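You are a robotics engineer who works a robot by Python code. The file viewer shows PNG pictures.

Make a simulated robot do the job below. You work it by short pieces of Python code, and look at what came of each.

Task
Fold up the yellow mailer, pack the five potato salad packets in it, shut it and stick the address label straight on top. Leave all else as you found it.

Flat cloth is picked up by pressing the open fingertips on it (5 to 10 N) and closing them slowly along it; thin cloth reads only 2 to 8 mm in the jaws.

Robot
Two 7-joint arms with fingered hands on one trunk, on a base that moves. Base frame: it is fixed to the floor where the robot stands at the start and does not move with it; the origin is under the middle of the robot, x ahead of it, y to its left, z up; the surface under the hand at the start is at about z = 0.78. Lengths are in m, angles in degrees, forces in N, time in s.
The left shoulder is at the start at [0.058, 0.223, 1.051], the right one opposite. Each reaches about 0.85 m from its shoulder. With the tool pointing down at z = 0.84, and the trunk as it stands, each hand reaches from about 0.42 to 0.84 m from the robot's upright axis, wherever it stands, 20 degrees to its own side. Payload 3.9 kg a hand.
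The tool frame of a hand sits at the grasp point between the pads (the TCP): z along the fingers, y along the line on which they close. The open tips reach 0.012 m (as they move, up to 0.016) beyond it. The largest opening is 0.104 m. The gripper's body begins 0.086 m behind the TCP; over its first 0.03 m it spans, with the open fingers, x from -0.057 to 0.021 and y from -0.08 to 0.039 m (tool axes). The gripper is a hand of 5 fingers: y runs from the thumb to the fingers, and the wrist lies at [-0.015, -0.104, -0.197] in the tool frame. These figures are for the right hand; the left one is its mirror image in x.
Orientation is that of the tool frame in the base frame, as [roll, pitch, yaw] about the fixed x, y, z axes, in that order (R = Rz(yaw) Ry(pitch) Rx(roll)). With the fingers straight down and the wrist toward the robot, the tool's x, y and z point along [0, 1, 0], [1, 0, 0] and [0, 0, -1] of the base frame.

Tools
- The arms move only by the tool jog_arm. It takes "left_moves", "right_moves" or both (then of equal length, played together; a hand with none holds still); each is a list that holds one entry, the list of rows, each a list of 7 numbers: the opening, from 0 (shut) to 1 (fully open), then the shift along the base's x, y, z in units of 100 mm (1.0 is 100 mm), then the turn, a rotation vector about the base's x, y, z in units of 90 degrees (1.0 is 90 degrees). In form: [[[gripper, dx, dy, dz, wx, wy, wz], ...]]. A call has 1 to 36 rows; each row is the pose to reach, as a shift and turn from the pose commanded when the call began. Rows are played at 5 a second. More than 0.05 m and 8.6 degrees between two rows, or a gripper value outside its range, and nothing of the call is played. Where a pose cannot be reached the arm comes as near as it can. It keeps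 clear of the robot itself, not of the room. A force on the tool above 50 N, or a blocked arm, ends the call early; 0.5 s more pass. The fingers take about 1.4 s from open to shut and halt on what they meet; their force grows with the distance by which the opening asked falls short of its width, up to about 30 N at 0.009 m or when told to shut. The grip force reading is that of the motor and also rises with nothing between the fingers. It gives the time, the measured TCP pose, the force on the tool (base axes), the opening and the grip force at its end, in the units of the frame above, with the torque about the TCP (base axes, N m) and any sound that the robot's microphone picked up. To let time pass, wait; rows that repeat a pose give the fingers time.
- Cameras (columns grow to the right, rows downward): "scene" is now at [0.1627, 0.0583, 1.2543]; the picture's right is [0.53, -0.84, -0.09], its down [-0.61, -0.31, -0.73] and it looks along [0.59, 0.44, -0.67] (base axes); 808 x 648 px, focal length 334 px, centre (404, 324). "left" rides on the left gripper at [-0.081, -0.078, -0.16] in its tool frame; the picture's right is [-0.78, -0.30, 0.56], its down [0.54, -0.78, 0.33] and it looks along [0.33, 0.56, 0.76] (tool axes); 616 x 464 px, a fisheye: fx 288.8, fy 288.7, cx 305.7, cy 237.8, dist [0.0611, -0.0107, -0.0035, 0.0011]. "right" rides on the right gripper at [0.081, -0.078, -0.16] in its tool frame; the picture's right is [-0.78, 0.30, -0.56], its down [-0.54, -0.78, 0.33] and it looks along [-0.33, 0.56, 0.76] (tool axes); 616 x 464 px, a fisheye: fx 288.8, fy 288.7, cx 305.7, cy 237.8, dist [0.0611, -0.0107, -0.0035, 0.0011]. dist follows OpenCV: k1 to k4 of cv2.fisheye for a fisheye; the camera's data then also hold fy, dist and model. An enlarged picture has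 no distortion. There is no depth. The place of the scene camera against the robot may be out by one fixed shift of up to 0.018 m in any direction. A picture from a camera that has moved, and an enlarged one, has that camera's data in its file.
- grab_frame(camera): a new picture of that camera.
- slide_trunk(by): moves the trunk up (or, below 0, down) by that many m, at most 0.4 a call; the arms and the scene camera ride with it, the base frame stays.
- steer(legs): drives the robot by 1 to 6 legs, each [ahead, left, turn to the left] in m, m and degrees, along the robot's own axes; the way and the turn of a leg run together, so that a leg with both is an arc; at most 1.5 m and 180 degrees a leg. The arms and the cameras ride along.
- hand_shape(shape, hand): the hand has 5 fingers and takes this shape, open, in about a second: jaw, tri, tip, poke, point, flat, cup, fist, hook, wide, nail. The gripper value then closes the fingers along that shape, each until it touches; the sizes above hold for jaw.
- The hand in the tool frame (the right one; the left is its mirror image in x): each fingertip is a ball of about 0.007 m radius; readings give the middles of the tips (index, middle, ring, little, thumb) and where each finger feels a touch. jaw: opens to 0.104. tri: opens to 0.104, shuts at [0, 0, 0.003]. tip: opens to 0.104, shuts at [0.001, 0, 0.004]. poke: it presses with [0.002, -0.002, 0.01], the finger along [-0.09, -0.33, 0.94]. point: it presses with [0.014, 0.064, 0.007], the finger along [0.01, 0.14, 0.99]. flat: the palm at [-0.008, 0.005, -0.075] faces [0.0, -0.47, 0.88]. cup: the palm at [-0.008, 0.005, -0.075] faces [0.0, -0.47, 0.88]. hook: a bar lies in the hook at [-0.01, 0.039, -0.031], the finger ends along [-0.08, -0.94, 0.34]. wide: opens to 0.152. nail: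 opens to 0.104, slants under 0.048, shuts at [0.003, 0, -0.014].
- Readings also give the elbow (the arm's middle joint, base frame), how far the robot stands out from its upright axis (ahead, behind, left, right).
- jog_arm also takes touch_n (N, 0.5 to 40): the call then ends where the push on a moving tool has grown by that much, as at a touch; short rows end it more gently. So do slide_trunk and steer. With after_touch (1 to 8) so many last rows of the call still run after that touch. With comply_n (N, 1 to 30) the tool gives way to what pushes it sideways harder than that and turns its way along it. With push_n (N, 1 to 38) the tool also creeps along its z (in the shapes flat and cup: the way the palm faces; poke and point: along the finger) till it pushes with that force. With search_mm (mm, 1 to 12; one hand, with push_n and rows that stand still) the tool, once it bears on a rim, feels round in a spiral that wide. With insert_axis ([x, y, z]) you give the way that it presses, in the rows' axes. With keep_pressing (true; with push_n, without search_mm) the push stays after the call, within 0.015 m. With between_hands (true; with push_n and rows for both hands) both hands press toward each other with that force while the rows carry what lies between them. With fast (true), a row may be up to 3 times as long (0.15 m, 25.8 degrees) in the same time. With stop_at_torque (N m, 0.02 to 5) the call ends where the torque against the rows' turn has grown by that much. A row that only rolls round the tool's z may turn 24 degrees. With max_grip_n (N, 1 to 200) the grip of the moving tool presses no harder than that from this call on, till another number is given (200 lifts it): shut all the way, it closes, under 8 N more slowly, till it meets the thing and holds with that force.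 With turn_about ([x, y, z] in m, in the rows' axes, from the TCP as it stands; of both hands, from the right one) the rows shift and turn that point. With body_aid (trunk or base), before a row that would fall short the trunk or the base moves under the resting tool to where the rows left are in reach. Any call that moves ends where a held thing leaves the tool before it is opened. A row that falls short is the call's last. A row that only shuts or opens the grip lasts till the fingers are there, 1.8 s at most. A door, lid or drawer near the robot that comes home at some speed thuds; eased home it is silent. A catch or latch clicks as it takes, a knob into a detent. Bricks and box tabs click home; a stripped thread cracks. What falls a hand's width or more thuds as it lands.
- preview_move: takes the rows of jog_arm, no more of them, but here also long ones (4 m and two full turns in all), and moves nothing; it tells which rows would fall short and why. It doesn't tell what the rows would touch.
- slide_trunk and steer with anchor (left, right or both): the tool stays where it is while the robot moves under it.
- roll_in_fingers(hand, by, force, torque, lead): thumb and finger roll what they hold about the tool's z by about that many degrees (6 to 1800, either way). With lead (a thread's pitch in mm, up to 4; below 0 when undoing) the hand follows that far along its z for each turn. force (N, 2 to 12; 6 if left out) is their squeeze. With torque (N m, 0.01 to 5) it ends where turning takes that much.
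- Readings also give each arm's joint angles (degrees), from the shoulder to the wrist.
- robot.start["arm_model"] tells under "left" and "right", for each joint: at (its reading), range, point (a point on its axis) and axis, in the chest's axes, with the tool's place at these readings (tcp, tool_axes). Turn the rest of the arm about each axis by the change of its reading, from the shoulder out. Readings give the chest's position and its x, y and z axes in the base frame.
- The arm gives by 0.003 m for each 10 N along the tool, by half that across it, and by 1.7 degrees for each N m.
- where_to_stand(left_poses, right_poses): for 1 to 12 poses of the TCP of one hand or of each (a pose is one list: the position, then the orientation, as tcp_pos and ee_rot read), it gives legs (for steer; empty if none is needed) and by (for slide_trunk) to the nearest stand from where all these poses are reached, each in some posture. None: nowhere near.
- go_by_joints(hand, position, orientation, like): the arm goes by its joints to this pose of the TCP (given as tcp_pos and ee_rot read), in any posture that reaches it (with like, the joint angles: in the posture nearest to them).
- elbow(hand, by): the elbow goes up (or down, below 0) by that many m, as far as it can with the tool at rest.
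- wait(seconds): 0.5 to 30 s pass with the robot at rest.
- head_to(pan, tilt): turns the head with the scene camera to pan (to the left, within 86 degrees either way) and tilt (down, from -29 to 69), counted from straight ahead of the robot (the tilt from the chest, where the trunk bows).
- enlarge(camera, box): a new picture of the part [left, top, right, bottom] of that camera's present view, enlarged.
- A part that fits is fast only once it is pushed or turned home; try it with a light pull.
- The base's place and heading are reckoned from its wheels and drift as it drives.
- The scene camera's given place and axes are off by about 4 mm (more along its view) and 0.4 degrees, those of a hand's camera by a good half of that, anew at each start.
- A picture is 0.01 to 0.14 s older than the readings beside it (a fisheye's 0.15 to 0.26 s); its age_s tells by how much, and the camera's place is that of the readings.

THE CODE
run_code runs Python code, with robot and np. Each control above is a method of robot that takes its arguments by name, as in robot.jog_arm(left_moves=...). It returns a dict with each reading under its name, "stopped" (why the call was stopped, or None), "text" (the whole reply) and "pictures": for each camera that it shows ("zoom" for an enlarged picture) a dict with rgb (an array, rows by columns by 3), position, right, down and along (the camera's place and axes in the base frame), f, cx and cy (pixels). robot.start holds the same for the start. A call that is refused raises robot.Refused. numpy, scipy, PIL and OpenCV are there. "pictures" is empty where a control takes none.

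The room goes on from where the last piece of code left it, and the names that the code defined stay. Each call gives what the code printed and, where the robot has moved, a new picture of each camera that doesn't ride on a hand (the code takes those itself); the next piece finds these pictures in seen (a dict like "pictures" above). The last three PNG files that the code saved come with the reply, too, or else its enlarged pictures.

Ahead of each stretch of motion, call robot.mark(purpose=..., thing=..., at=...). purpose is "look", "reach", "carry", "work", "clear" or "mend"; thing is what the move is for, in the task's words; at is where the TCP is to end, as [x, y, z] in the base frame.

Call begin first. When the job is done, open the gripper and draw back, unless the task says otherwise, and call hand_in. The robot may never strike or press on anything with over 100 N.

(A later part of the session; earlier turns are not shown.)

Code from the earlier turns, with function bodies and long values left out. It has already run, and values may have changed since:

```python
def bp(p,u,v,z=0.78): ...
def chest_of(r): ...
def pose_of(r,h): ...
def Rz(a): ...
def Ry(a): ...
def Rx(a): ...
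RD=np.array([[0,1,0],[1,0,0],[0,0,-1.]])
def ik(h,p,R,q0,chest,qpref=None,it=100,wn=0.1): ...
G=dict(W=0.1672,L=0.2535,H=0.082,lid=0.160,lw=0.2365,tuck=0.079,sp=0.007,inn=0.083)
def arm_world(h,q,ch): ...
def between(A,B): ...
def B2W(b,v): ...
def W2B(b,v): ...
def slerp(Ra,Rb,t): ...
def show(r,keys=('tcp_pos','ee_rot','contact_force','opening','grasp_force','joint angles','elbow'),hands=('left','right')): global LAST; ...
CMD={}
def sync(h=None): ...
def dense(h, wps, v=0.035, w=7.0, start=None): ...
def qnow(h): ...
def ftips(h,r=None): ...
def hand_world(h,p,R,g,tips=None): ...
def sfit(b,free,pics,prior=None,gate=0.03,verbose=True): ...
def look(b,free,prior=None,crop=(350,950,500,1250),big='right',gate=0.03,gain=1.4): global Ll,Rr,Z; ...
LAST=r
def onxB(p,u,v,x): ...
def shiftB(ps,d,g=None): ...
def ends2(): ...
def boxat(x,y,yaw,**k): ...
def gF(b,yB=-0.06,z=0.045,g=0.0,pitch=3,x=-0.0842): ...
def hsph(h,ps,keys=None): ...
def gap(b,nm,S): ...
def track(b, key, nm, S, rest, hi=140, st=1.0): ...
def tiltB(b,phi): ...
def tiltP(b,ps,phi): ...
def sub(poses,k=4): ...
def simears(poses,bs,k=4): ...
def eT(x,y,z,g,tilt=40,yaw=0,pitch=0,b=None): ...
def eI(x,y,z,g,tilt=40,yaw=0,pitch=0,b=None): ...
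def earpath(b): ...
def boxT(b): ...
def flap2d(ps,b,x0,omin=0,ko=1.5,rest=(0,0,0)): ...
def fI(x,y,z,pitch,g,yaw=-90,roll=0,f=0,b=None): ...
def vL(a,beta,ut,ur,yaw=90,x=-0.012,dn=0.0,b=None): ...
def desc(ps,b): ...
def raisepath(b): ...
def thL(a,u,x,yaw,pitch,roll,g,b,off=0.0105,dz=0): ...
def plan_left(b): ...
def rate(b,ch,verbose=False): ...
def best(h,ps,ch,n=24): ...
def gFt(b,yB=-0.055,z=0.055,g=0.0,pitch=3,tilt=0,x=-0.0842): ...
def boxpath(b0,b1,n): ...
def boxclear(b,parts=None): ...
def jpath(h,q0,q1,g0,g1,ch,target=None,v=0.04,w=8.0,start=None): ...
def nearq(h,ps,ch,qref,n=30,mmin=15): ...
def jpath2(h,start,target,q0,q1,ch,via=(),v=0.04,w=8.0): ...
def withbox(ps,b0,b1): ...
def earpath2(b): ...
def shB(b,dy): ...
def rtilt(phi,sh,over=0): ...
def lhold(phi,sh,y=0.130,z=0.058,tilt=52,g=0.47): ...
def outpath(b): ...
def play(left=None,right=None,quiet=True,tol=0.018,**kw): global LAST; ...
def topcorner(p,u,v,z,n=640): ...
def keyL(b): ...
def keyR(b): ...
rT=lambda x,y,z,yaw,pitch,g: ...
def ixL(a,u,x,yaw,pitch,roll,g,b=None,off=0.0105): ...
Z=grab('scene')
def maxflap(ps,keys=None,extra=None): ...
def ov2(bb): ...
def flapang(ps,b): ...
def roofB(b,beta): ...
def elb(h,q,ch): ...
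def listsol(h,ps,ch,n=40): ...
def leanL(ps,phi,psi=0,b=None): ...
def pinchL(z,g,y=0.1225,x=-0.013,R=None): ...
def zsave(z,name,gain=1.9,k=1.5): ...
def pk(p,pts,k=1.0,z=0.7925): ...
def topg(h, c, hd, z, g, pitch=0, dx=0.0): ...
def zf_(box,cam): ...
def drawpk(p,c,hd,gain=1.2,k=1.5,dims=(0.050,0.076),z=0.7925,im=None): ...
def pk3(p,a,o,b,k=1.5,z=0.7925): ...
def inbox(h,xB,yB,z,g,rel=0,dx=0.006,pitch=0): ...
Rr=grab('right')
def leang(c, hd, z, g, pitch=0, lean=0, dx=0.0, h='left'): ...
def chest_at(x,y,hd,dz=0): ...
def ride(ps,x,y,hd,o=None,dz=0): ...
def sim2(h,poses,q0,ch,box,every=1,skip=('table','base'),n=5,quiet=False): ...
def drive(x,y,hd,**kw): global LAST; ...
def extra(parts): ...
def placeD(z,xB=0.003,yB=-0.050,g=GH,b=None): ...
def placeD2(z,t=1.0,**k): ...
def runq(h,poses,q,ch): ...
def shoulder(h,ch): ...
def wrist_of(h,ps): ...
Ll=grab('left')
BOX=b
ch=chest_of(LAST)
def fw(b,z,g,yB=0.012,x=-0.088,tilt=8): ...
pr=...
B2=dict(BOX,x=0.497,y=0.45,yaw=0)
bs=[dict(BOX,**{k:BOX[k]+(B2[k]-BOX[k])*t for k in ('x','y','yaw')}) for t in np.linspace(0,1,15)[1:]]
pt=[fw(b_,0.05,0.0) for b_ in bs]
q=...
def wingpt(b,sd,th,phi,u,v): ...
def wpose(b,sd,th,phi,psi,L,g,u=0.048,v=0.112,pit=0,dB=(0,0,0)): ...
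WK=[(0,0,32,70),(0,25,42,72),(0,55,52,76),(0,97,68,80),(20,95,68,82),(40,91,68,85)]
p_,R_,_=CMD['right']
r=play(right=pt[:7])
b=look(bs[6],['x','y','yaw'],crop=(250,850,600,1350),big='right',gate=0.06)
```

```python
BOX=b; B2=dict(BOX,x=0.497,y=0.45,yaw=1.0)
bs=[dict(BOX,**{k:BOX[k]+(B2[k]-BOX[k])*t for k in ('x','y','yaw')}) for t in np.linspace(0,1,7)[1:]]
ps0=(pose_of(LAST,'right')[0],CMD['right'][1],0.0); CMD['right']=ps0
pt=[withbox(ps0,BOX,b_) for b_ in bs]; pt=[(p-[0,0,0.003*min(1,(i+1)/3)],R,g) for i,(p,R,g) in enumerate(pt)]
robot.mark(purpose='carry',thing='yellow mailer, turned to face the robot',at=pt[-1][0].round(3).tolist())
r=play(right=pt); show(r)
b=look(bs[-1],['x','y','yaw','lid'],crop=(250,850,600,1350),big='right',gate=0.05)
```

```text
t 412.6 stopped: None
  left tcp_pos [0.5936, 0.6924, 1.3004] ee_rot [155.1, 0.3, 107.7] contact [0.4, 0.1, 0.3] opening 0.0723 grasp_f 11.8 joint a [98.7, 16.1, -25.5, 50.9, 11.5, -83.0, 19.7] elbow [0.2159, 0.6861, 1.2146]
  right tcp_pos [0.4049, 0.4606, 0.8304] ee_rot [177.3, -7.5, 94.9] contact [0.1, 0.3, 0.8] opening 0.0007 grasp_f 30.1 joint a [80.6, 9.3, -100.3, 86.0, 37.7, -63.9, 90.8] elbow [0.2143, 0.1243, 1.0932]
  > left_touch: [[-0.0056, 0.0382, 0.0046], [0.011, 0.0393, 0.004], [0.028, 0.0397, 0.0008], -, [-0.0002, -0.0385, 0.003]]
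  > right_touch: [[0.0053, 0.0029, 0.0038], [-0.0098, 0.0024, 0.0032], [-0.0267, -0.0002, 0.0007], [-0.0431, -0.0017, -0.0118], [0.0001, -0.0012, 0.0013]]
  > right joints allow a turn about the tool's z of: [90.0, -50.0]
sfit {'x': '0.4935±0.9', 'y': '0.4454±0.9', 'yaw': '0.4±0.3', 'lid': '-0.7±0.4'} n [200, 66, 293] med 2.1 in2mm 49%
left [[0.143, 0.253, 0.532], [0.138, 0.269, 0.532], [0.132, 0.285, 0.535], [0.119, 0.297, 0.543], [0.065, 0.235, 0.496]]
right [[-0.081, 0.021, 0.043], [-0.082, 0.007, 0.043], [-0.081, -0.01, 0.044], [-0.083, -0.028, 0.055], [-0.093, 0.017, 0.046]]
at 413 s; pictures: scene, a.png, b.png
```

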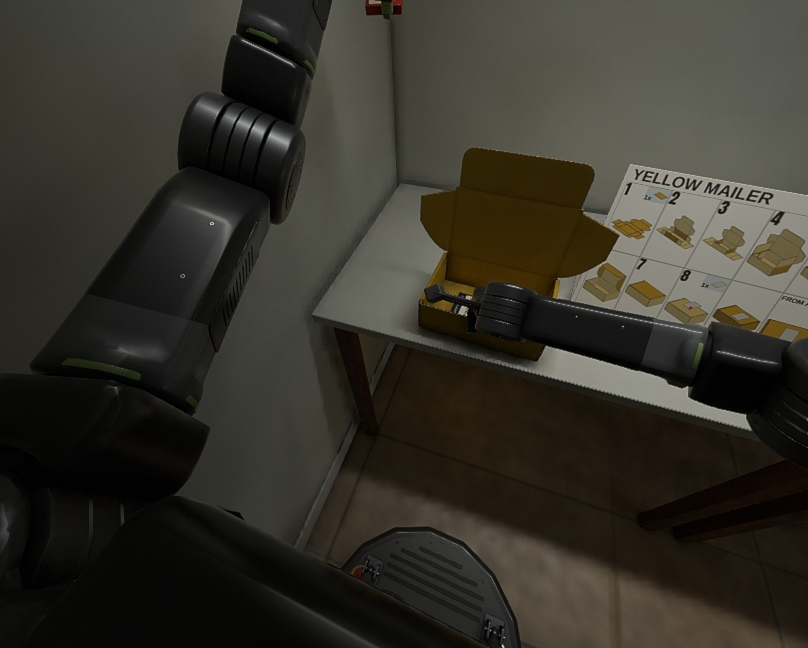

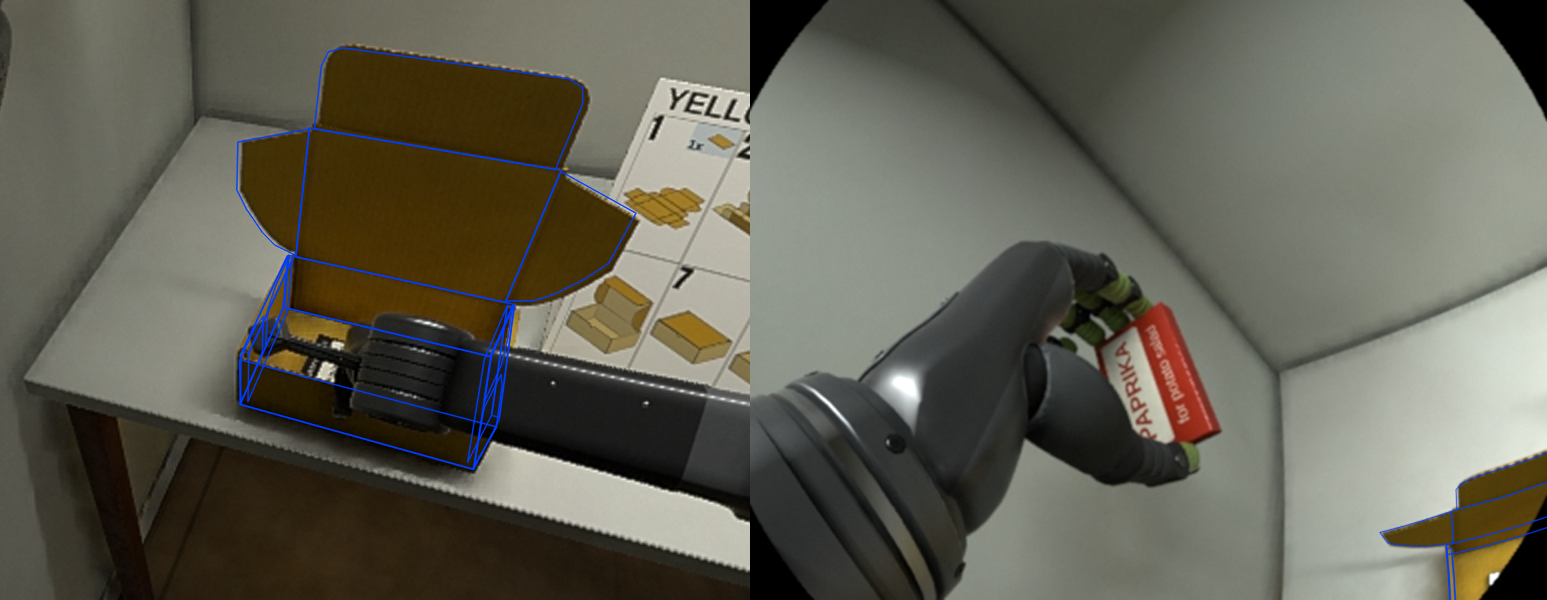

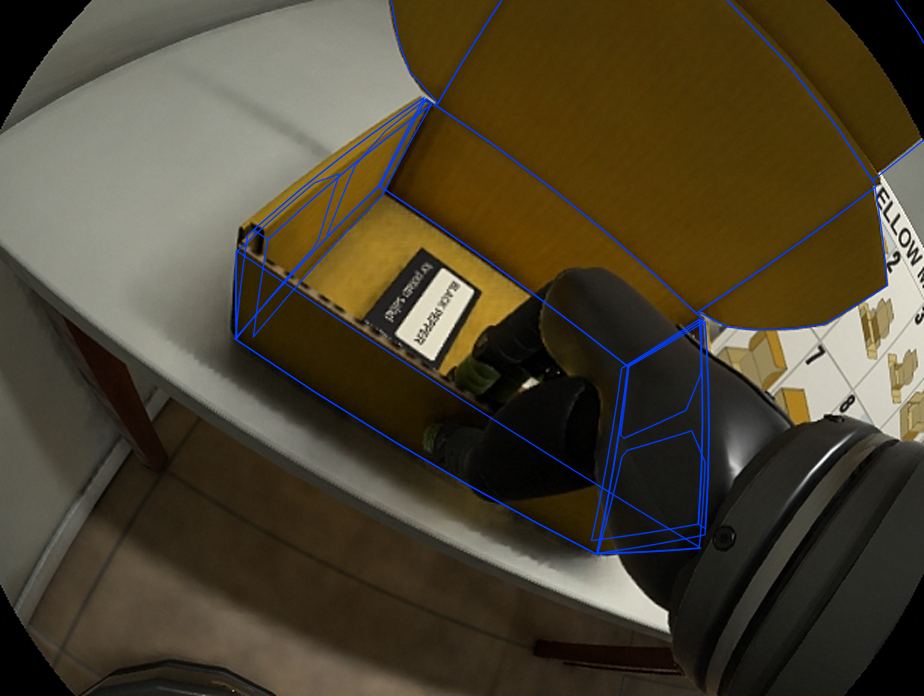

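```python
BOX=b; ch=chest_of(LAST)
def back(ps,d,g=None): return (ps[0]-d*ps[1][:,2],ps[1],ps[2] if g is None else g)
p_,R_,_=CMD['right']
rdy=back(wpose(BOX,-1,0,0,32,70,0.5),0.065)
wr=[(p_+[0,0,0.03],R_,0.36,1),(p_+[-0.003,-0.005,0.062],R_,0.36,1),(np.array([0.41,0.38,0.925]),slerp(R_,rdy[1],0.25),0.4),(np.array([0.46,0.26,0.96]),slerp(R_,rdy[1],0.7),0.45),rdy]
pr=dense('right',wr,v=0.045,w=8); print(len(pr))
q=sim2('right',pr,qnow('right'),ch,BOX,every=3)
def lidB(b,th,phi,tk=58): return dict(b,lid=th,wL=phi,wR=phi,tuck=tk)
for k in WK: q=sim2('right',[wpose(BOX,-1,*k,0.0)],q,ch,lidB(BOX,k[0],k[1]),skip=('wR','table'))
print('paprika')
pe=inbox('left',0.002,0.048,0.7957+0.0124,0.60,rel=0)
pl=dense('left',[(np.array([0.50,0.60,1.20]),Rz(14)@Ry(-18)@RD,0.6),(np.array([0.455,0.505,1.03]),Rz(6)@Ry(-8)@RD,0.6),(pe[0]+[-0.008,0,0.11],pe[1],0.6),(pe[0]+[0,0,0.05],pe[1],0.6),(pe[0]+[0,0,0.012],pe[1],0.6),pe+(2,)],v=0.048,w=8); print(len(pl))
qL=sim2('left',pl,qnow('left'),ch,BOX,every=3)
```

```text
12
0 [0.406 0.459 0.862] e0 [ 83  10 -99  88  41 -66  89] m33 el [0.22 0.12 1.11] thumb/F:16 idx/F:19 mid/F:20 ring/F:23 lit/F:25
3 [0.408 0.405 0.915] e0 [ 85  24 -94 102  39 -64  96] m42 el [0.2  0.04 1.12] thumb/F:43 ring/F:47 mid/F:48 idx/F:52 lit/F:54
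6 [0.435 0.32  0.942] e0 [ 78  42 -87 108  31 -50 108] m36 el [ 0.14 -0.05  1.1 ] ring/oR:62 ring/sR:62 ring/FR:64 mid/oR:64 mid/sR:64
9 [0.489 0.25  0.973] e0 [ 69  50 -77 101  23 -33 123] m43 el [ 0.1  -0.08  1.08] idx/wR:57 mid/wR:61 ring/wR:68 lit/wR:85 idx/lid:99
11 [0.546 0.229 0.998] e0 [ 65  45 -69  90  20 -26 132] m40 el [ 0.12 -0.06  1.06] idx/wR:33 mid/wR:36 ring/wR:45 thumb/wR:57 lit/wR:64
   worst thumb/F:16@0 idx/wR:33@11 ring/sR:50@5 ring/oR:50@5 ring/iR:50@5 ring/FR:52@5
0 [0.578 0.281 0.976] e0 [ 65  34 -69  80  15 -26 132] m40 el [ 0.15 -0.01  1.04] thumb/lid:34 idx/lid:39 mid/lid:44 ring/lid:52 thumb/tuck:57
   worst thumb/lid:34@0 thumb/tuck:57@0 ring/card:70@0 ring/oR:91@0 ring/sR:92@0 ring/B:93@0
0 [0.558 0.285 0.976] e0 [ 55  31 -59  89  -1 -42 141] m31 el [0.13 0.   0.99] thumb/lid:37 idx/lid:38 mid/lid:43 ring/lid:51 idx/tuck:57
   worst thumb/lid:37@0 idx/tuck:57@0 lit/oR:87@0 lit/sR:87@0 lit/BR:91@0 lit/iR:92@0
0 [0.538 0.301 0.976] e0 [ 49  25 -55  94 -17 -56 148] m24 el [0.12 0.04 0.96] idx/lid:37 thumb/lid:41 mid/lid:41 ring/lid:49 idx/tuck:54
   worst idx/lid:37@0 idx/tuck:54@0 lit/oR:75@0 lit/sR:75@0 lit/iR:79@0 lit/BR:80@0
0 [0.53  0.335 0.976] e0 [ 46  10 -56  87 -36 -74 156] m16 el [0.13 0.12 0.93] idx/lid:36 mid/lid:38 thumb/lid:43 ring/lid:44 idx/tuck:49
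   worst idx/lid:36@0 idx/tuck:49@0 lit/oR:64@0 lit/sR:64@0 lit/iR:64@0 lit/BR:69@0
0 [0.494 0.333 0.953] e0 [ 41  12 -58  93 -41 -75 160] m12 el [0.11 0.11 0.91] idx/lid:34 lit/oR:40 lit/sR:40 lit/iR:41 mid/lid:42
   worst idx/lid:34@0 lit/oR:40@0 lit/sR:40@0 lit/iR:41@0 lit/FR:48@0 lit/F:48@0
0 [0.469 0.329 0.919] e0 [ 36  14 -60  93 -48 -75 168] m4 el [0.08 0.1  0.9 ] lit/oR:6 lit/sR:6 lit/FR:8 lit/iR:10 ring/sR:19
   worst lit/oR:6@0 lit/sR:6@0 lit/FR:8@0 lit/iR:10@0 lit/F:21@0 thumb/tuck:34@0
paprika
17
0 [0.57  0.667 1.275] e0 [ 93  17 -25  63  12 -90  22] m25 el [0.22 0.69 1.18] fore/wall:79 upper/wall:79 lit/wall:136 palm/wall:140 ring/wall:149
3 [0.5 0.6 1.2] e0 [  79   17  -25   88   13 -106   30] m9 el [0.21 0.69 1.11] fore/wall:80 upper/wall:80 idx/tuck:126 mid/tuck:134 ring/tuck:147
6 [0.473 0.543 1.098] e0 [  67   15  -28   97   14 -107   34] m8 el [0.2  0.68 1.04] idx/tuck:65 mid/tuck:68 ring/tuck:74 lit/tuck:89 fore/wall:93
9 [0.466 0.499 0.993] e0 [  56   12  -32   96   14 -101   35] m14 el [0.17 0.66 0.99] idx/lid:66 idx/tuck:66 mid/lid:67 ring/lid:67 mid/tuck:67
12 [0.491 0.487 0.888] e0 [ 51  11 -34  82  15 -86  32] m29 el [0.16 0.65 0.96] ring/lid:35 mid/lid:36 idx/lid:36 lit/lid:37 lit/sL:44
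15 [0.495 0.487 0.814] e0 [ 46  10 -36  76  12 -76  33] m33 el [0.14 0.65 0.94] lit/sL:24 lit/iL:24 ring/B:29 mid/B:30 idx/B:30
16 [0.495 0.487 0.808] e0 [ 46  10 -36  75  12 -75  33] m33 el [0.14 0.65 0.94] lit/sL:23 lit/iL:23 ring/B:29 lit/oL:30 lit/BL:30
   worst lit/sL:23@16 lit/iL:23@16 ring/B:29@16 ring/lid:29@14 lit/oL:30@16 lit/BL:30@16
at 413 s; pictures: none, as the robot has not moved
```

```python
pl=dense('left',[(np.array([0.52,0.61,1.21]),Rz(14)@Ry(-26)@RD,0.6),(np.array([0.465,0.51,1.03]),Rz(6)@Ry(-14)@RD,0.6),(pe[0]+[-0.008,0,0.11],Ry(-3)@pe[1],0.6),(pe[0]+[0,0,0.05],pe[1],0.6),(pe[0]+[0,0,0.012],pe[1],0.6),pe+(2,)],v=0.048,w=8)
qa,qb=qnow('left'),qnow('right'); dmin=9
for i in range(len(pl)):
    a=pl[i]; c=pr[min(i,len(pr)-1)]; qa,_=ik('left',a[0],a[1],qa,ch,it=30); qb,_=ik('right',c[0],c[1],qb,ch,it=30)
    d=between({**hand_world('left',*a),**arm_world('left',qa,ch)},{**hand_world('right',*c),**arm_world('right',qb,ch)}); dmin=min(dmin,d[0])
print(len(pl),'min gap between arms %.3f'%dmin)
robot.mark(purpose='clear',thing='front wall of the yellow mailer',at=rdy[0].round(3).tolist())
r=play(right=[(p_,R_,0.34)]); print(r['right_opening'])
robot.mark(purpose='carry',thing='paprika packet',at=pe[0].round(3).tolist())
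r=play(left=pl[:13],right=pr); show(r)
b=look(BOX,['x','y','yaw','lid'],crop=(250,850,600,1350),big='left')
```

```text
16 min gap between arms 0.110
0.0358
t 417.9 stopped: None
  left tcp_pos [0.497, 0.4879, 0.8584] ee_rot [-179.8, 0.1, 90.2] contact [0.3, 0.5, -0.1] opening 0.0705 grasp_f 11.7 joint a [51.1, 13.0, -38.4, 79.3, 17.2, -81.1, 34.9] elbow [0.1527, 0.6664, 0.96]
  right tcp_pos [0.5447, 0.2302, 0.9951] ee_rot [-179.5, -69.8, 58.2] contact [-0.7, -0.4, -0.4] opening 0.0515 grasp_f 0.2 joint a [64.5, 45.1, -68.6, 90.5, 20.2, -26.9, 130.8] elbow [0.1144, -0.0588, 1.0547]
  > left_touch: [[-0.0051, 0.0391, 0.0047], [0.0112, 0.038, 0.0037], [0.0268, 0.0387, 0.002], -, [0.0014, -0.0391, 0.0026]]
  > left joints allow a turn about the tool's z of: [90.0, -90.0]
  > right joints allow a turn about the tool's z of: [140.0, -110.0]
sfit {'x': '0.4965±0.5', 'y': '0.4416±0.8', 'yaw': '-1.4±0.3', 'lid': '1.9±0.4'} n [218, 367, 189] med 1.7 in2mm 57%
left [[0.043, 0.042, 0.071], [0.043, 0.059, 0.071], [0.043, 0.075, 0.075], [0.037, 0.09, 0.085], [-0.045, 0.046, 0.073]]
right [[0.085, -0.222, 0.216], [0.081, -0.227, 0.201], [0.077, -0.234, 0.188], [0.071, -0.251, 0.177], [0.026, -0.191, 0.211]]
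at 418 s; pictures: scene, a.png, b.png
```

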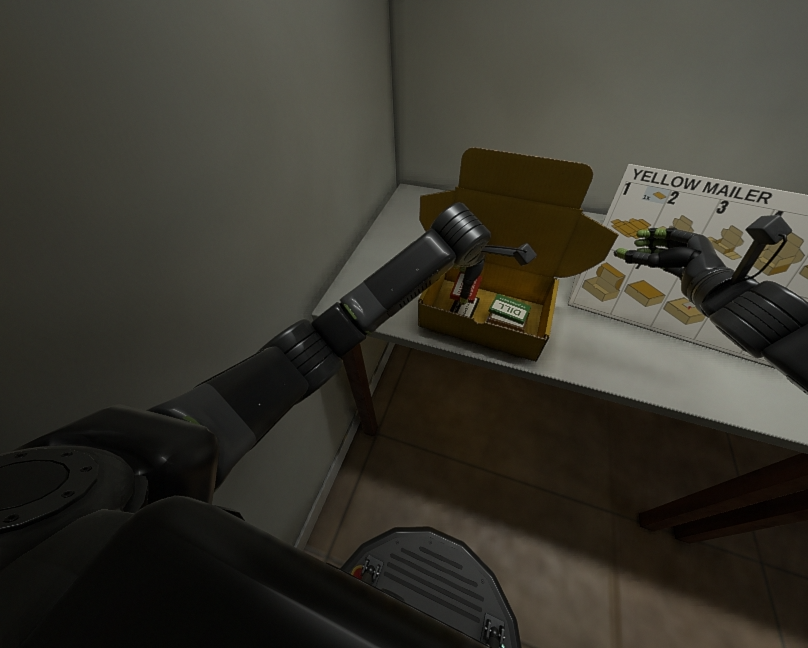

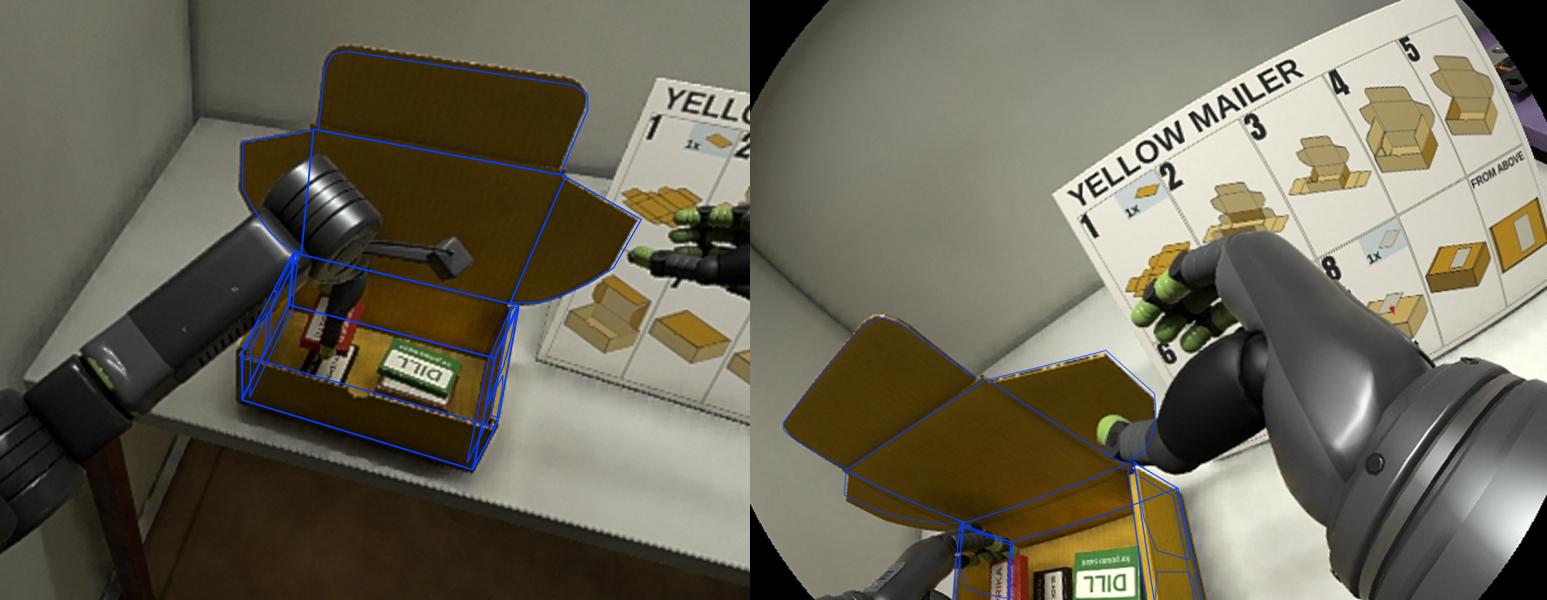

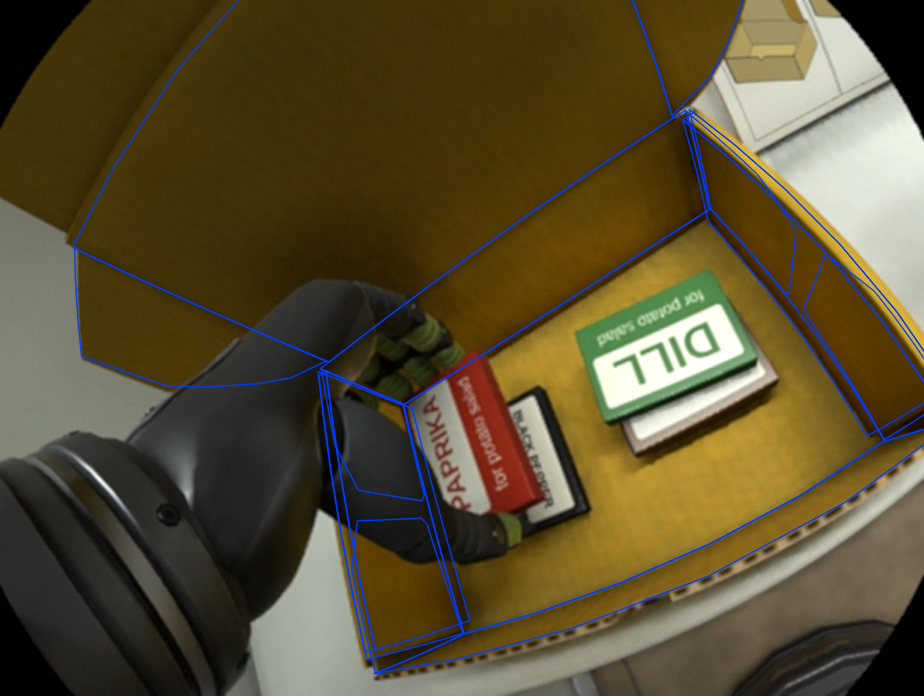

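```python
BOX=b
A,C=[bp(Ll,u/1.5,v/1.5,0.795) for u,v in ((539,386),(589,511))]; d=(A-C)/np.linalg.norm(A-C); hd=np.degrees(np.arctan2(d[1],d[0])); c=(A+C)/2+0.0257*np.array([-d[1],d[0],0]); print(np.round(c,4),hd,np.linalg.norm(A-C),np.round(W2B(BOX,c),3))
sync('left'); pe=topg('left',c,hd,0.7957+0.0124,0.60,dx=0.005)
robot.mark(purpose='carry',thing='paprika packet',at=pe[0].round(3).tolist())
r=play(left=dense('left',[(pe[0]+[0,0,0.014],pe[1],0.6,1),pe+(2,)])); print(r['stopped'],r['left_contact_force'],r['left_tcp_pos'])
robot.mark(purpose='clear',thing='paprika packet',at=(pe[0]+[0,0,0.1]).round(3).tolist())
r=play(left=[(pe[0],pe[1],0.88)]); show(r)
b=look(BOX,None,crop=(250,850,600,1350),big='left')
```

```text
[0.4936 0.4891 0.795 ] -2.3570884687017815 0.07750889863915056 [-0.004  0.047  0.012]
None [-0.7, -1.3, 0.7] [0.4908, 0.4835, 0.8091]
t 420.2 stopped: None
  left tcp_pos [0.4908, 0.4836, 0.8093] ee_rot [179.7, -0.2, 87.8] contact [0.1, 0.0, 0.0] opening 0.0901 grasp_f 0.1 joint a [47.0, 13.0, -39.8, 76.7, 15.8, -73.8, 33.6] elbow [0.1366, 0.6683, 0.9452]
  right tcp_pos [0.5447, 0.2302, 0.9954] ee_rot [-179.5, -69.8, 58.2] contact [-0.4, -0.6, 0.5] opening 0.0515 grasp_f 0.1 joint a [64.5, 45.1, -68.6, 90.5, 20.2, -26.9, 130.8] elbow [0.1144, -0.0588, 1.0547]
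  > left_mean force: [0.04, 0.11, 0.01]
  > right_mean force: [-0.2, 0.07, 0.05]
  > left joints allow a turn about the tool's z of: [90.0, -80.0]
left [[0.046, 0.035, 0.022], [0.046, 0.052, 0.023], [0.046, 0.068, 0.027], [0.046, 0.084, 0.043], [-0.061, 0.044, 0.023]]
right [[0.085, -0.222, 0.216], [0.081, -0.227, 0.201], [0.077, -0.234, 0.188], [0.071, -0.251, 0.177], [0.026, -0.191, 0.212]]
at 420 s; pictures: scene, a.png, b.png
```

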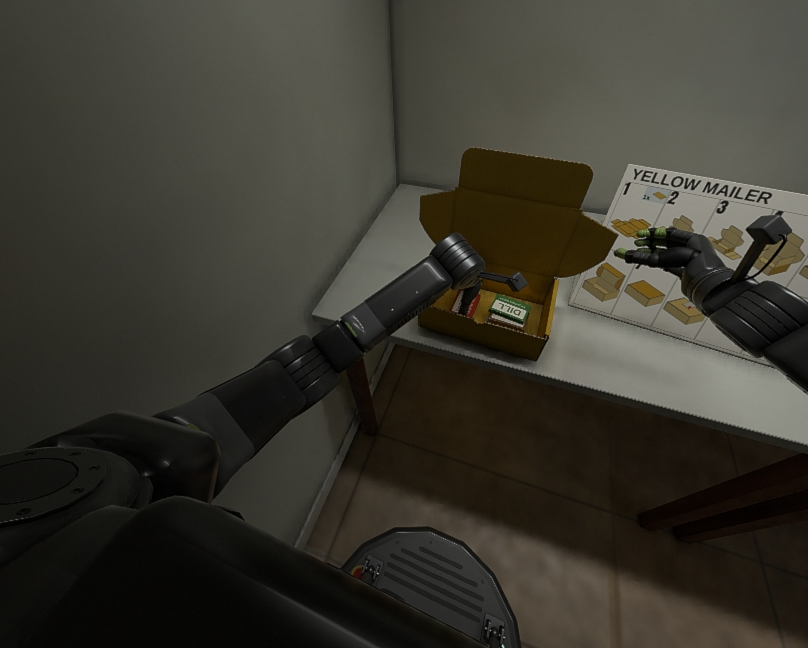

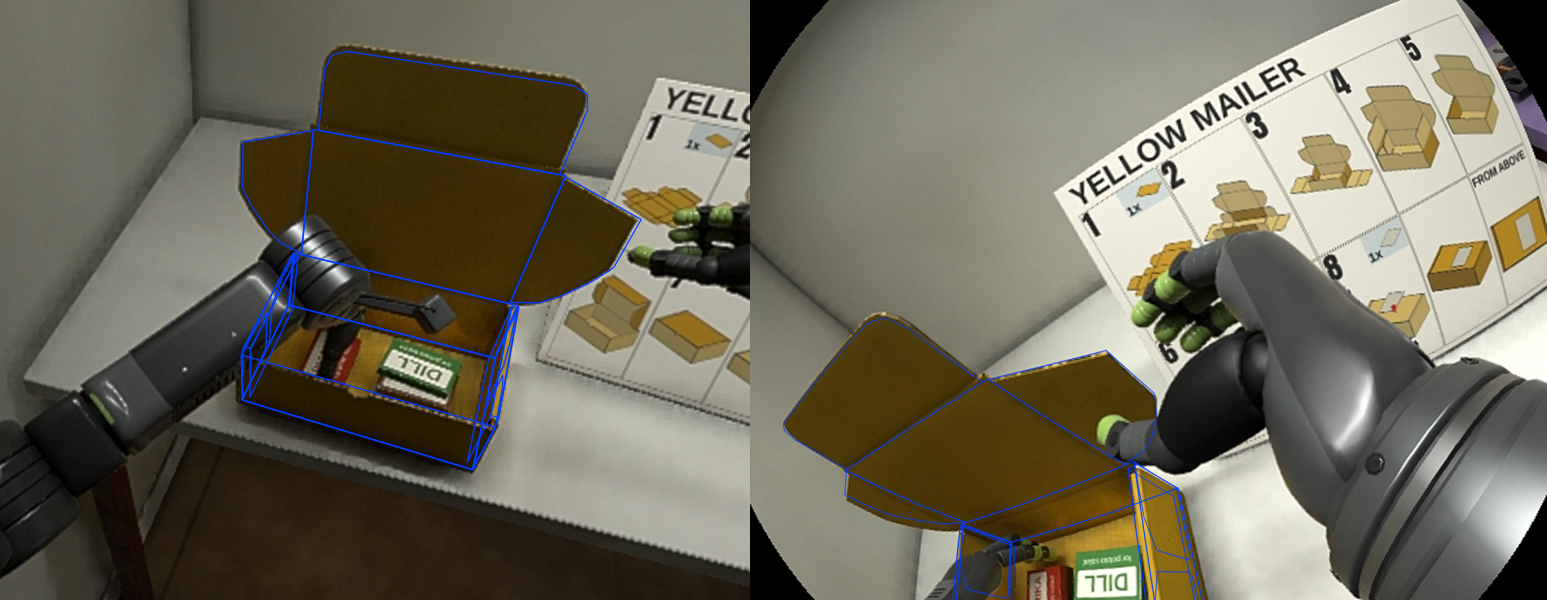

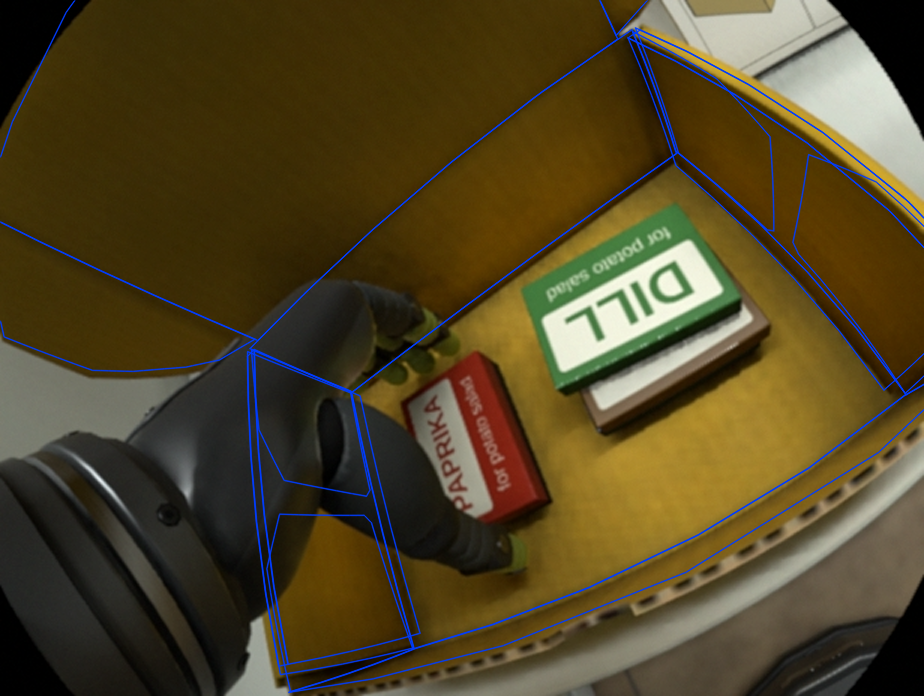

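```python
G['lid']=0.163; G['tuck']=0.077
BOX=sfit(BOX,['x','y','yaw','lid'],[Z,Ll,Rr],gate=0.02)
def tuckpt(th,phi,u,y=0.0,off=0.0):
    d=lambda a:np.array([-np.sin(np.radians(a)),0,np.cos(np.radians(a))])
    return np.array([G['W']/2,y,G['H']])+G['lid']*d(th)+u*d(th+phi)+off*d(th+phi-90)
def tpose(th,phi,pit,g,u=0.052,y=-0.005,lean=12,b=None):
    b=b or BOX; return (B2W(b,tuckpt(th,phi,u,y)),Rz(b['yaw'])@Ry(-pit)@Rx(-lean)@RD,g)
ch=chest_of(LAST); p_,R_,_=CMD['left']
t0=tpose(BOX['lid'],3,46,0.55)
wl=[(p_+[0,0,0.04],R_,0.88,1),(p_+[-0.004,0,0.085],R_,0.8,1),(np.array([0.475,0.47,0.98]),slerp(R_,t0[1],0.4),0.65),(np.array([0.485,0.45,1.075]),slerp(R_,t0[1],0.85),0.55),back(t0,0.06),back(t0,0.025),t0]
pl=dense('left',wl,v=0.045,w=8); print(len(pl))
q=sim2('left',pl,qnow('left'),ch,BOX,every=2)
TK=[(3,14,52),(4,30,60),(3,50,68),(2,70,76),(1,88,82),(0,104,88),(0,118,92)]
for k in TK:
    q=sim2('left',[tpose(*k,0.0)],q,ch,dict(BOX,lid=k[0],tuck=k[1]),skip=('table',))
```

```text
sfit {'x': '0.496±0.5', 'y': '0.441±1.1', 'yaw': '-0.9±0.3', 'lid': '2.7±0.3'} n [203, 248, 197] med 1.3 in2mm 58%
12
0 [0.493 0.484 0.848] e0 [ 50  13 -39  79  18 -79  32] m36 el [0.15 0.67 0.96] thumb/F:23 ring/B:25 mid/B:26 lit/sL:26 lit/iL:26
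2 [0.485 0.479 0.922] e0 [ 52  15 -37  90  18 -84  34] m31 el [0.15 0.68 0.97] ring/lid:38 mid/lid:40 idx/lid:40 lit/lid:41 thumb/F:52
4 [0.475 0.47  0.98 ] e0 [ 50  17 -36 102  14 -82  38] m33 el [0.14 0.69 0.96] ring/lid:53 mid/lid:54 idx/lid:55 ring/tuck:56 mid/tuck:57
6 [0.482 0.457 1.043] e0 [ 50  17 -35 108   7 -75  41] m36 el [0.14 0.69 0.96] ring/tuck:50 mid/tuck:50 idx/tuck:52 lit/tuck:57 mid/lid:59
8 [0.505 0.449 1.097] e0 [ 52  16 -34 106   3 -66  42] m38 el [0.15 0.68 0.97] mid/tuck:33 ring/tuck:33 idx/tuck:36 lit/tuck:44 fore/wall:83
10 [0.549 0.44  1.096] e0 [ 54  14 -34  96   0 -56  42] m37 el [0.16 0.67 0.98] mid/tuck:6 ring/tuck:7 idx/tuck:8 lit/tuck:14 thumb/tuck:41
11 [0.566 0.435 1.079] e0 [ 54  12 -35  91  -1 -52  43] m35 el [0.16 0.66 0.97] lit/tuck:6 idx/tuck:8 mid/tuck:9 ring/tuck:10 thumb/tuck:24
   worst mid/tuck:6@10 thumb/F:23@0 ring/B:25@0 lit/sL:26@0 lit/iL:26@0 ring/lid:27@0
0 [0.555 0.435 1.077] e0 [ 49  13 -34  94  -9 -46  46] m36 el [0.15 0.66 0.95] lit/tuck:-7 idx/tuck:-6 mid/tuck:-4 ring/tuck:-3 thumb/tuck:1
   worst lit/tuck:-7@0 thumb/lid:39@0 lit/wL:96@0 fore/wall:103@0 idx/wR:114@0 fore/F:180@0
0 [0.539 0.435 1.07 ] e0 [ 42  12 -33  98 -21 -38  50] m35 el [0.12 0.66 0.92] idx/tuck:-5 lit/tuck:-5 mid/tuck:-4 ring/tuck:-3 thumb/tuck:2
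   worst idx/tuck:-5@0 thumb/lid:41@0 lit/wL:96@0 fore/wall:104@0 idx/wR:114@0 fore/F:168@0
0 [0.529 0.435 1.058] e0 [ 34   8 -28  97 -36 -26  56] m31 el [0.09 0.64 0.9 ] idx/tuck:-4 mid/tuck:-3 lit/tuck:-3 ring/tuck:-3 thumb/tuck:2
   worst idx/tuck:-4@0 thumb/lid:43@0 lit/wL:95@0 idx/wR:113@0 fore/wall:121@0 wrist/F:139@0
0 [0.524 0.436 1.043] e0 [ 26  -4 -15  93 -59  -6  63] m19 el [0.05 0.58 0.87] idx/tuck:-3 mid/tuck:-3 ring/tuck:-2 lit/tuck:-1 thumb/tuck:2
   worst idx/tuck:-3@0 mid/lid:42@0 lit/wL:93@0 wrist/F:101@0 idx/wR:112@0 wrist/FL:118@0
0 [0.524 0.436 1.028] e0 [ 24 -22   6  87 -69  20  53] m1 el [0.03 0.48 0.89] mid/tuck:-3 idx/tuck:-3 ring/tuck:-2 thumb/tuck:1 lit/tuck:1
   worst mid/tuck:-3@0 mid/lid:41@0 wrist/F:68@0 wrist/FL:90@0 lit/wL:91@0 wrist/sL:92@0
0 [0.529 0.435 1.014] e1 [ 25 -22  10  79 -52  31  34] m1 el [0.03 0.48 0.89] mid/tuck:-3 idx/tuck:-2 ring/tuck:-2 thumb/tuck:-0 lit/tuck:2
   worst mid/tuck:-3@0 wrist/F:35@0 mid/lid:40@0 wrist/FL:63@0 wrist/iL:65@0 wrist/sL:65@0
0 [0.533 0.435 1.003] e0 [ 28 -22  13  71 -46  39  27] m1 el [0.05 0.48 0.9 ] mid/tuck:-3 ring/tuck:-2 idx/tuck:-2 thumb/tuck:-1 lit/tuck:3
   worst mid/tuck:-3@0 wrist/F:12@0 mid/lid:36@0 wrist/FL:46@0 wrist/sL:48@0 wrist/iL:48@0
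at 420 s; pictures: none, as the robot has not moved
```

```python
TK=[(3,14,52),(4,30,59),(3,50,66),(2,70,72),(1,88,77),(1,104,81),(1,116,84)]
for lean,y in ((0,0.0),(22,0.0),(30,0.02),(-12,-0.02)):
    t0=tpose(BOX['lid'],3,46,0.55,lean=lean,y=y)
    wl=[(p_+[0,0,0.04],R_,0.88,1),(p_+[-0.004,0,0.085],R_,0.8,1),(np.array([0.475,0.47,0.98]),slerp(R_,t0[1],0.4),0.65),(np.array([0.485,0.455,1.075]),slerp(R_,t0[1],0.85),0.55),back(t0,0.06),t0]
    pl=dense('left',wl,v=0.02,w=4); q,E,m,err=runq('left',pl,qnow('left'),ch)
    pf=dense('left',[tpose(*k,0.0,lean=lean,y=y) for k in TK],v=0.005,w=2,start=t0); q,E,m,err=runq('left',pf,q,ch)
    print(lean,'elbow y %.2f..%.2f'%(E[:,1].min(),E[:,1].max()),'m%.0f'%m,np.round(np.degrees(q)).astype(int)); sim2('left',[pf[-1]],q,ch,dict(BOX,lid=1,tuck=116),quiet=True)
```

```text
0 elbow y 0.66..0.67 m35 [ 38  13 -49  80 -93 -48 113]
   worst mid/tuck:-3@0 mid/lid:38@0 wrist/F:47@0 cam/FR:77@0 cam/iR:80@0 cam/sR:80@0
22 elbow y 0.60..0.67 m22 [ 27  -1 -12  79 -17  21  28]
   worst ring/tuck:-6@0 wrist/F:30@0 ring/lid:31@0 wrist/FL:39@0 wrist/oL:43@0 wrist/iL:43@0
30 elbow y 0.68..0.69 m39 [ 33  16 -29  76  15  26  17]
   worst ring/tuck:-8@0 wrist/F:19@0 wrist/FL:20@0 wrist/oL:24@0 wrist/sL:26@0 wrist/iL:27@0
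-12 elbow y 0.63..0.65 m30 [ 49  10 -68  73 -78 -71 103]
   worst idx/tuck:-4@0 idx/lid:37@0 wrist/F:46@0 cam/FR:57@0 cam/oR:58@0 cam/sR:60@0
at 420 s; pictures: none, as the robot has not moved
```

```python
LN=dict(lean=0,y=-0.008)
t0=tpose(BOX['lid'],3,46,0.55,**LN); t0=(t0[0]+[0.003,0,0.001],t0[1],t0[2])
wl=[(p_+[0,0,0.04],R_,0.88,1),(p_+[-0.004,0,0.085],R_,0.8,1),(np.array([0.475,0.47,0.98]),slerp(R_,t0[1],0.4),0.7),(np.array([0.488,0.45,1.085]),slerp(R_,t0[1],0.85),0.62),(back(t0,0.06)[0]+[0,0,0.008],t0[1],0.62),(back(t0,0.025)[0]+[0.002,0,0.005],t0[1],0.62),(t0[0],t0[1],0.58)]
pl=dense('left',wl,v=0.045,w=8); q=sim2('left',pl,qnow('left'),ch,BOX,every=50)
robot.mark(purpose='reach',thing='front flap of the yellow mailer lid',at=t0[0].round(3).tolist())
r=play(left=pl); show(r)
b=look(BOX,['x','y','yaw','lid'],crop=(200,800,600,1350),big='right')
```

```text
0 [0.493 0.484 0.848] e0 [ 50  13 -39  79  18 -79  32] m36 el [0.15 0.67 0.96] thumb/F:23 ring/B:25 mid/B:26 lit/sL:26 lit/iL:26
11 [0.569 0.432 1.08 ] e0 [ 59  10 -43  88 -12 -62  48] m33 el [0.18 0.65 0.99] lit/tuck:9 idx/tuck:13 ring/tuck:13 mid/tuck:13 thumb/tuck:22
   worst lit/tuck:9@11 thumb/F:23@0 ring/B:25@0 lit/sL:26@0 lit/iL:26@0 ring/lid:27@0
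t 423.3 stopped: None
  left tcp_pos [0.5698, 0.4318, 1.0781] ee_rot [133.8, 0.3, 89.1] contact [-0.7, 0.3, 0.9] opening 0.0616 grasp_f 0.1 joint a [60.5, 12.4, -46.5, 88.5, -11.3, -62.2, 52.4] elbow [0.1823, 0.6596, 1.0065]
  right tcp_pos [0.544, 0.2311, 0.9962] ee_rot [-179.5, -69.8, 58.2] contact [-0.3, -0.3, 0.9] opening 0.0515 grasp_f 0.1 joint a [64.5, 45.1, -68.5, 90.5, 20.1, -26.9, 130.9] elbow [0.1166, -0.0584, 1.0544]
  > left joints allow a turn about the tool's z of: [160.0, -130.0]
sfit {'x': '0.4908±0.8', 'y': '0.4412±0.7', 'yaw': '-0.6±0.3', 'lid': '0.7±0.5'} n [150, 231, 176] med 1.5 in2mm 62%
left [[0.108, -0.015, 0.319], [0.107, 0.003, 0.32], [0.106, 0.018, 0.322], [0.098, 0.034, 0.333], [0.055, -0.009, 0.265]]
right [[0.087, -0.221, 0.217], [0.083, -0.226, 0.202], [0.079, -0.234, 0.189], [0.073, -0.251, 0.178], [0.028, -0.19, 0.213]]
at 423 s; pictures: scene, a.png, b.png
```

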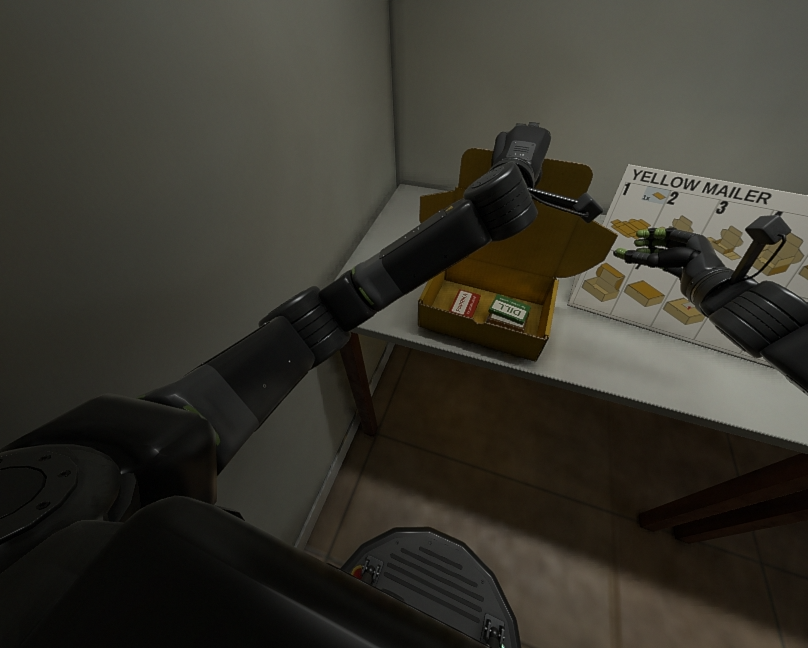

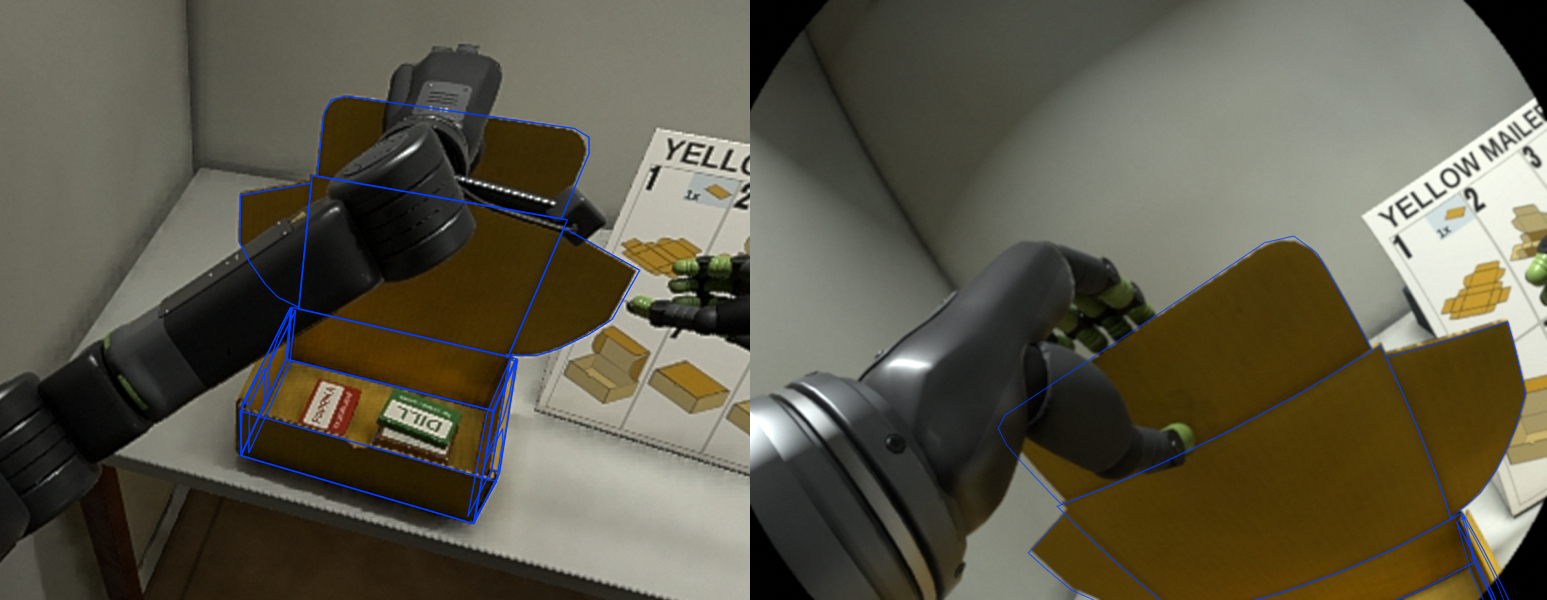

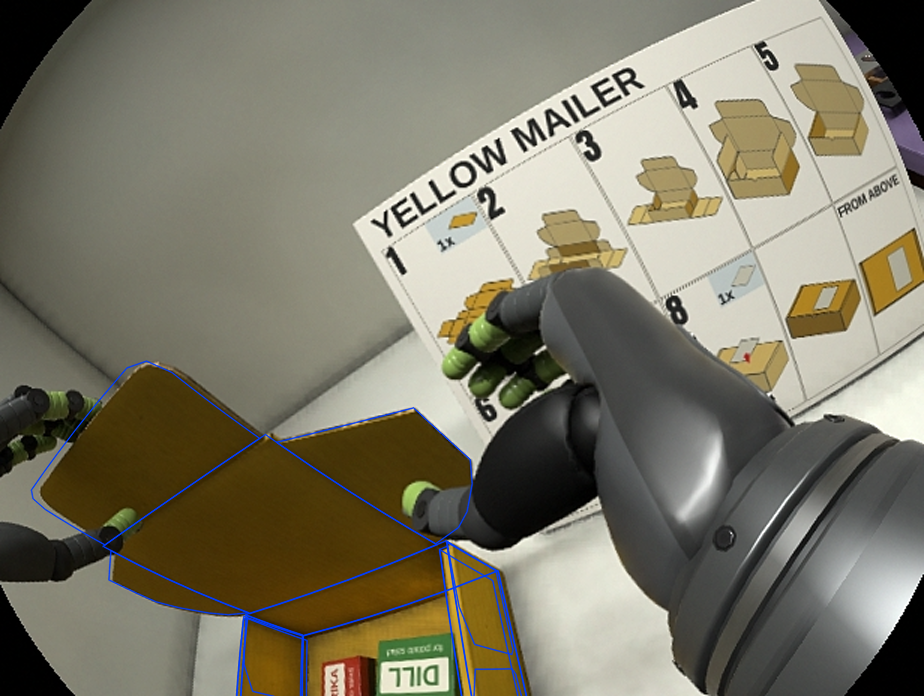

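```python
BOX=dict(b,x=0.4935,lid=1.5)
p_,R_,_=CMD['left']
robot.mark(purpose='work',thing='front flap of the yellow mailer lid',at=tpose(1,116,84,0,**LN)[0].round(3).tolist())
r=play(left=[(p_,R_,0.0)],max_grip_n=30); show(r)
pf=dense('left',[tpose(*k,0.0,**LN) for k in TK[:3]],v=0.008,w=4); print(len(pf))
r=play(left=pf); show(r)
b=look(dict(BOX,lid=3,tuck=50),['x','y','yaw','lid','tuck'],crop=(200,800,600,1350),big='right',gate=0.04,prior={'lid':10})
```

```text
t 426.2 stopped: None
  left tcp_pos [0.5695, 0.4336, 1.0765] ee_rot [134.0, 0.1, 89.1] contact [-0.4, 0.2, -0.4] opening 0.0088 grasp_f 30.3 joint a [60.6, 12.5, -46.4, 88.5, -10.8, -62.4, 52.0] elbow [0.1823, 0.6596, 1.0065]
  right tcp_pos [0.5443, 0.2312, 0.9961] ee_rot [-179.5, -69.8, 58.2] contact [0.5, -0.4, -0.2] opening 0.0515 grasp_f 0.0 joint a [64.5, 45.1, -68.5, 90.5, 20.1, -26.9, 130.8] elbow [0.1166, -0.0584, 1.0544]
  > left_mean force: [0.02, 0.11, 0.27]
  > left_touch: [[-0.0049, 0.0076, -0.0016], [0.0111, 0.0049, 0.0019], -, -, [0.001, 0.0, 0.0039]]
  > right_mean force: [0.05, 0.09, 0.04]
  > left joints allow a turn about the tool's z of: [160.0, -130.0]
8
  [left is [-4. -1.  4.] mm off its aim]
t 428.4 stopped: None
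  left tcp_pos [0.5228, 0.4321, 1.0622] ee_rot [113.8, -0.2, 89.0] contact [-2.2, 1.5, 8.9] opening 0.0075 grasp_f 30.3 joint a [46.5, 15.9, -49.5, 97.6, -44.3, -53.0, 71.0] elbow [0.1319, 0.6815, 0.943]
  right tcp_pos [0.5435, 0.2315, 0.9965] ee_rot [-179.8, -69.8, 58.5] contact [-0.3, -0.4, 0.2] opening 0.0515 grasp_f 0.1 joint a [64.5, 44.9, -68.7, 90.1, 20.2, -26.7, 130.7] elbow [0.1155, -0.0561, 1.0562]
  > left_touch: [[-0.0064, 0.0075, -0.0019], [0.0115, 0.0054, 0.0017], [0.0272, 0.0067, -0.0043], [0.0426, 0.0168, -0.02], [0.0009, 0.0015, 0.0034]]
  > left joints allow a turn about the tool's z of: [110.0, -70.0]
sfit {'x': '0.5079±1.1', 'y': '0.4402±0.6', 'yaw': '3.8±0.3', 'lid': '15.4±0.6', 'tuck': '20.9±1.7'} n [147, 195, 240] med 1.4 in2mm 61%
left [[0.021, -0.014, 0.289], [0.023, 0.001, 0.284], [0.02, 0.017, 0.291], [0.014, 0.033, 0.301], [0.014, -0.009, 0.278]]
right [[0.052, -0.225, 0.218], [0.048, -0.23, 0.202], [0.044, -0.237, 0.189], [0.036, -0.253, 0.178], [-0.004, -0.189, 0.213]]
at 428 s; pictures: scene, a.png, b.png
```

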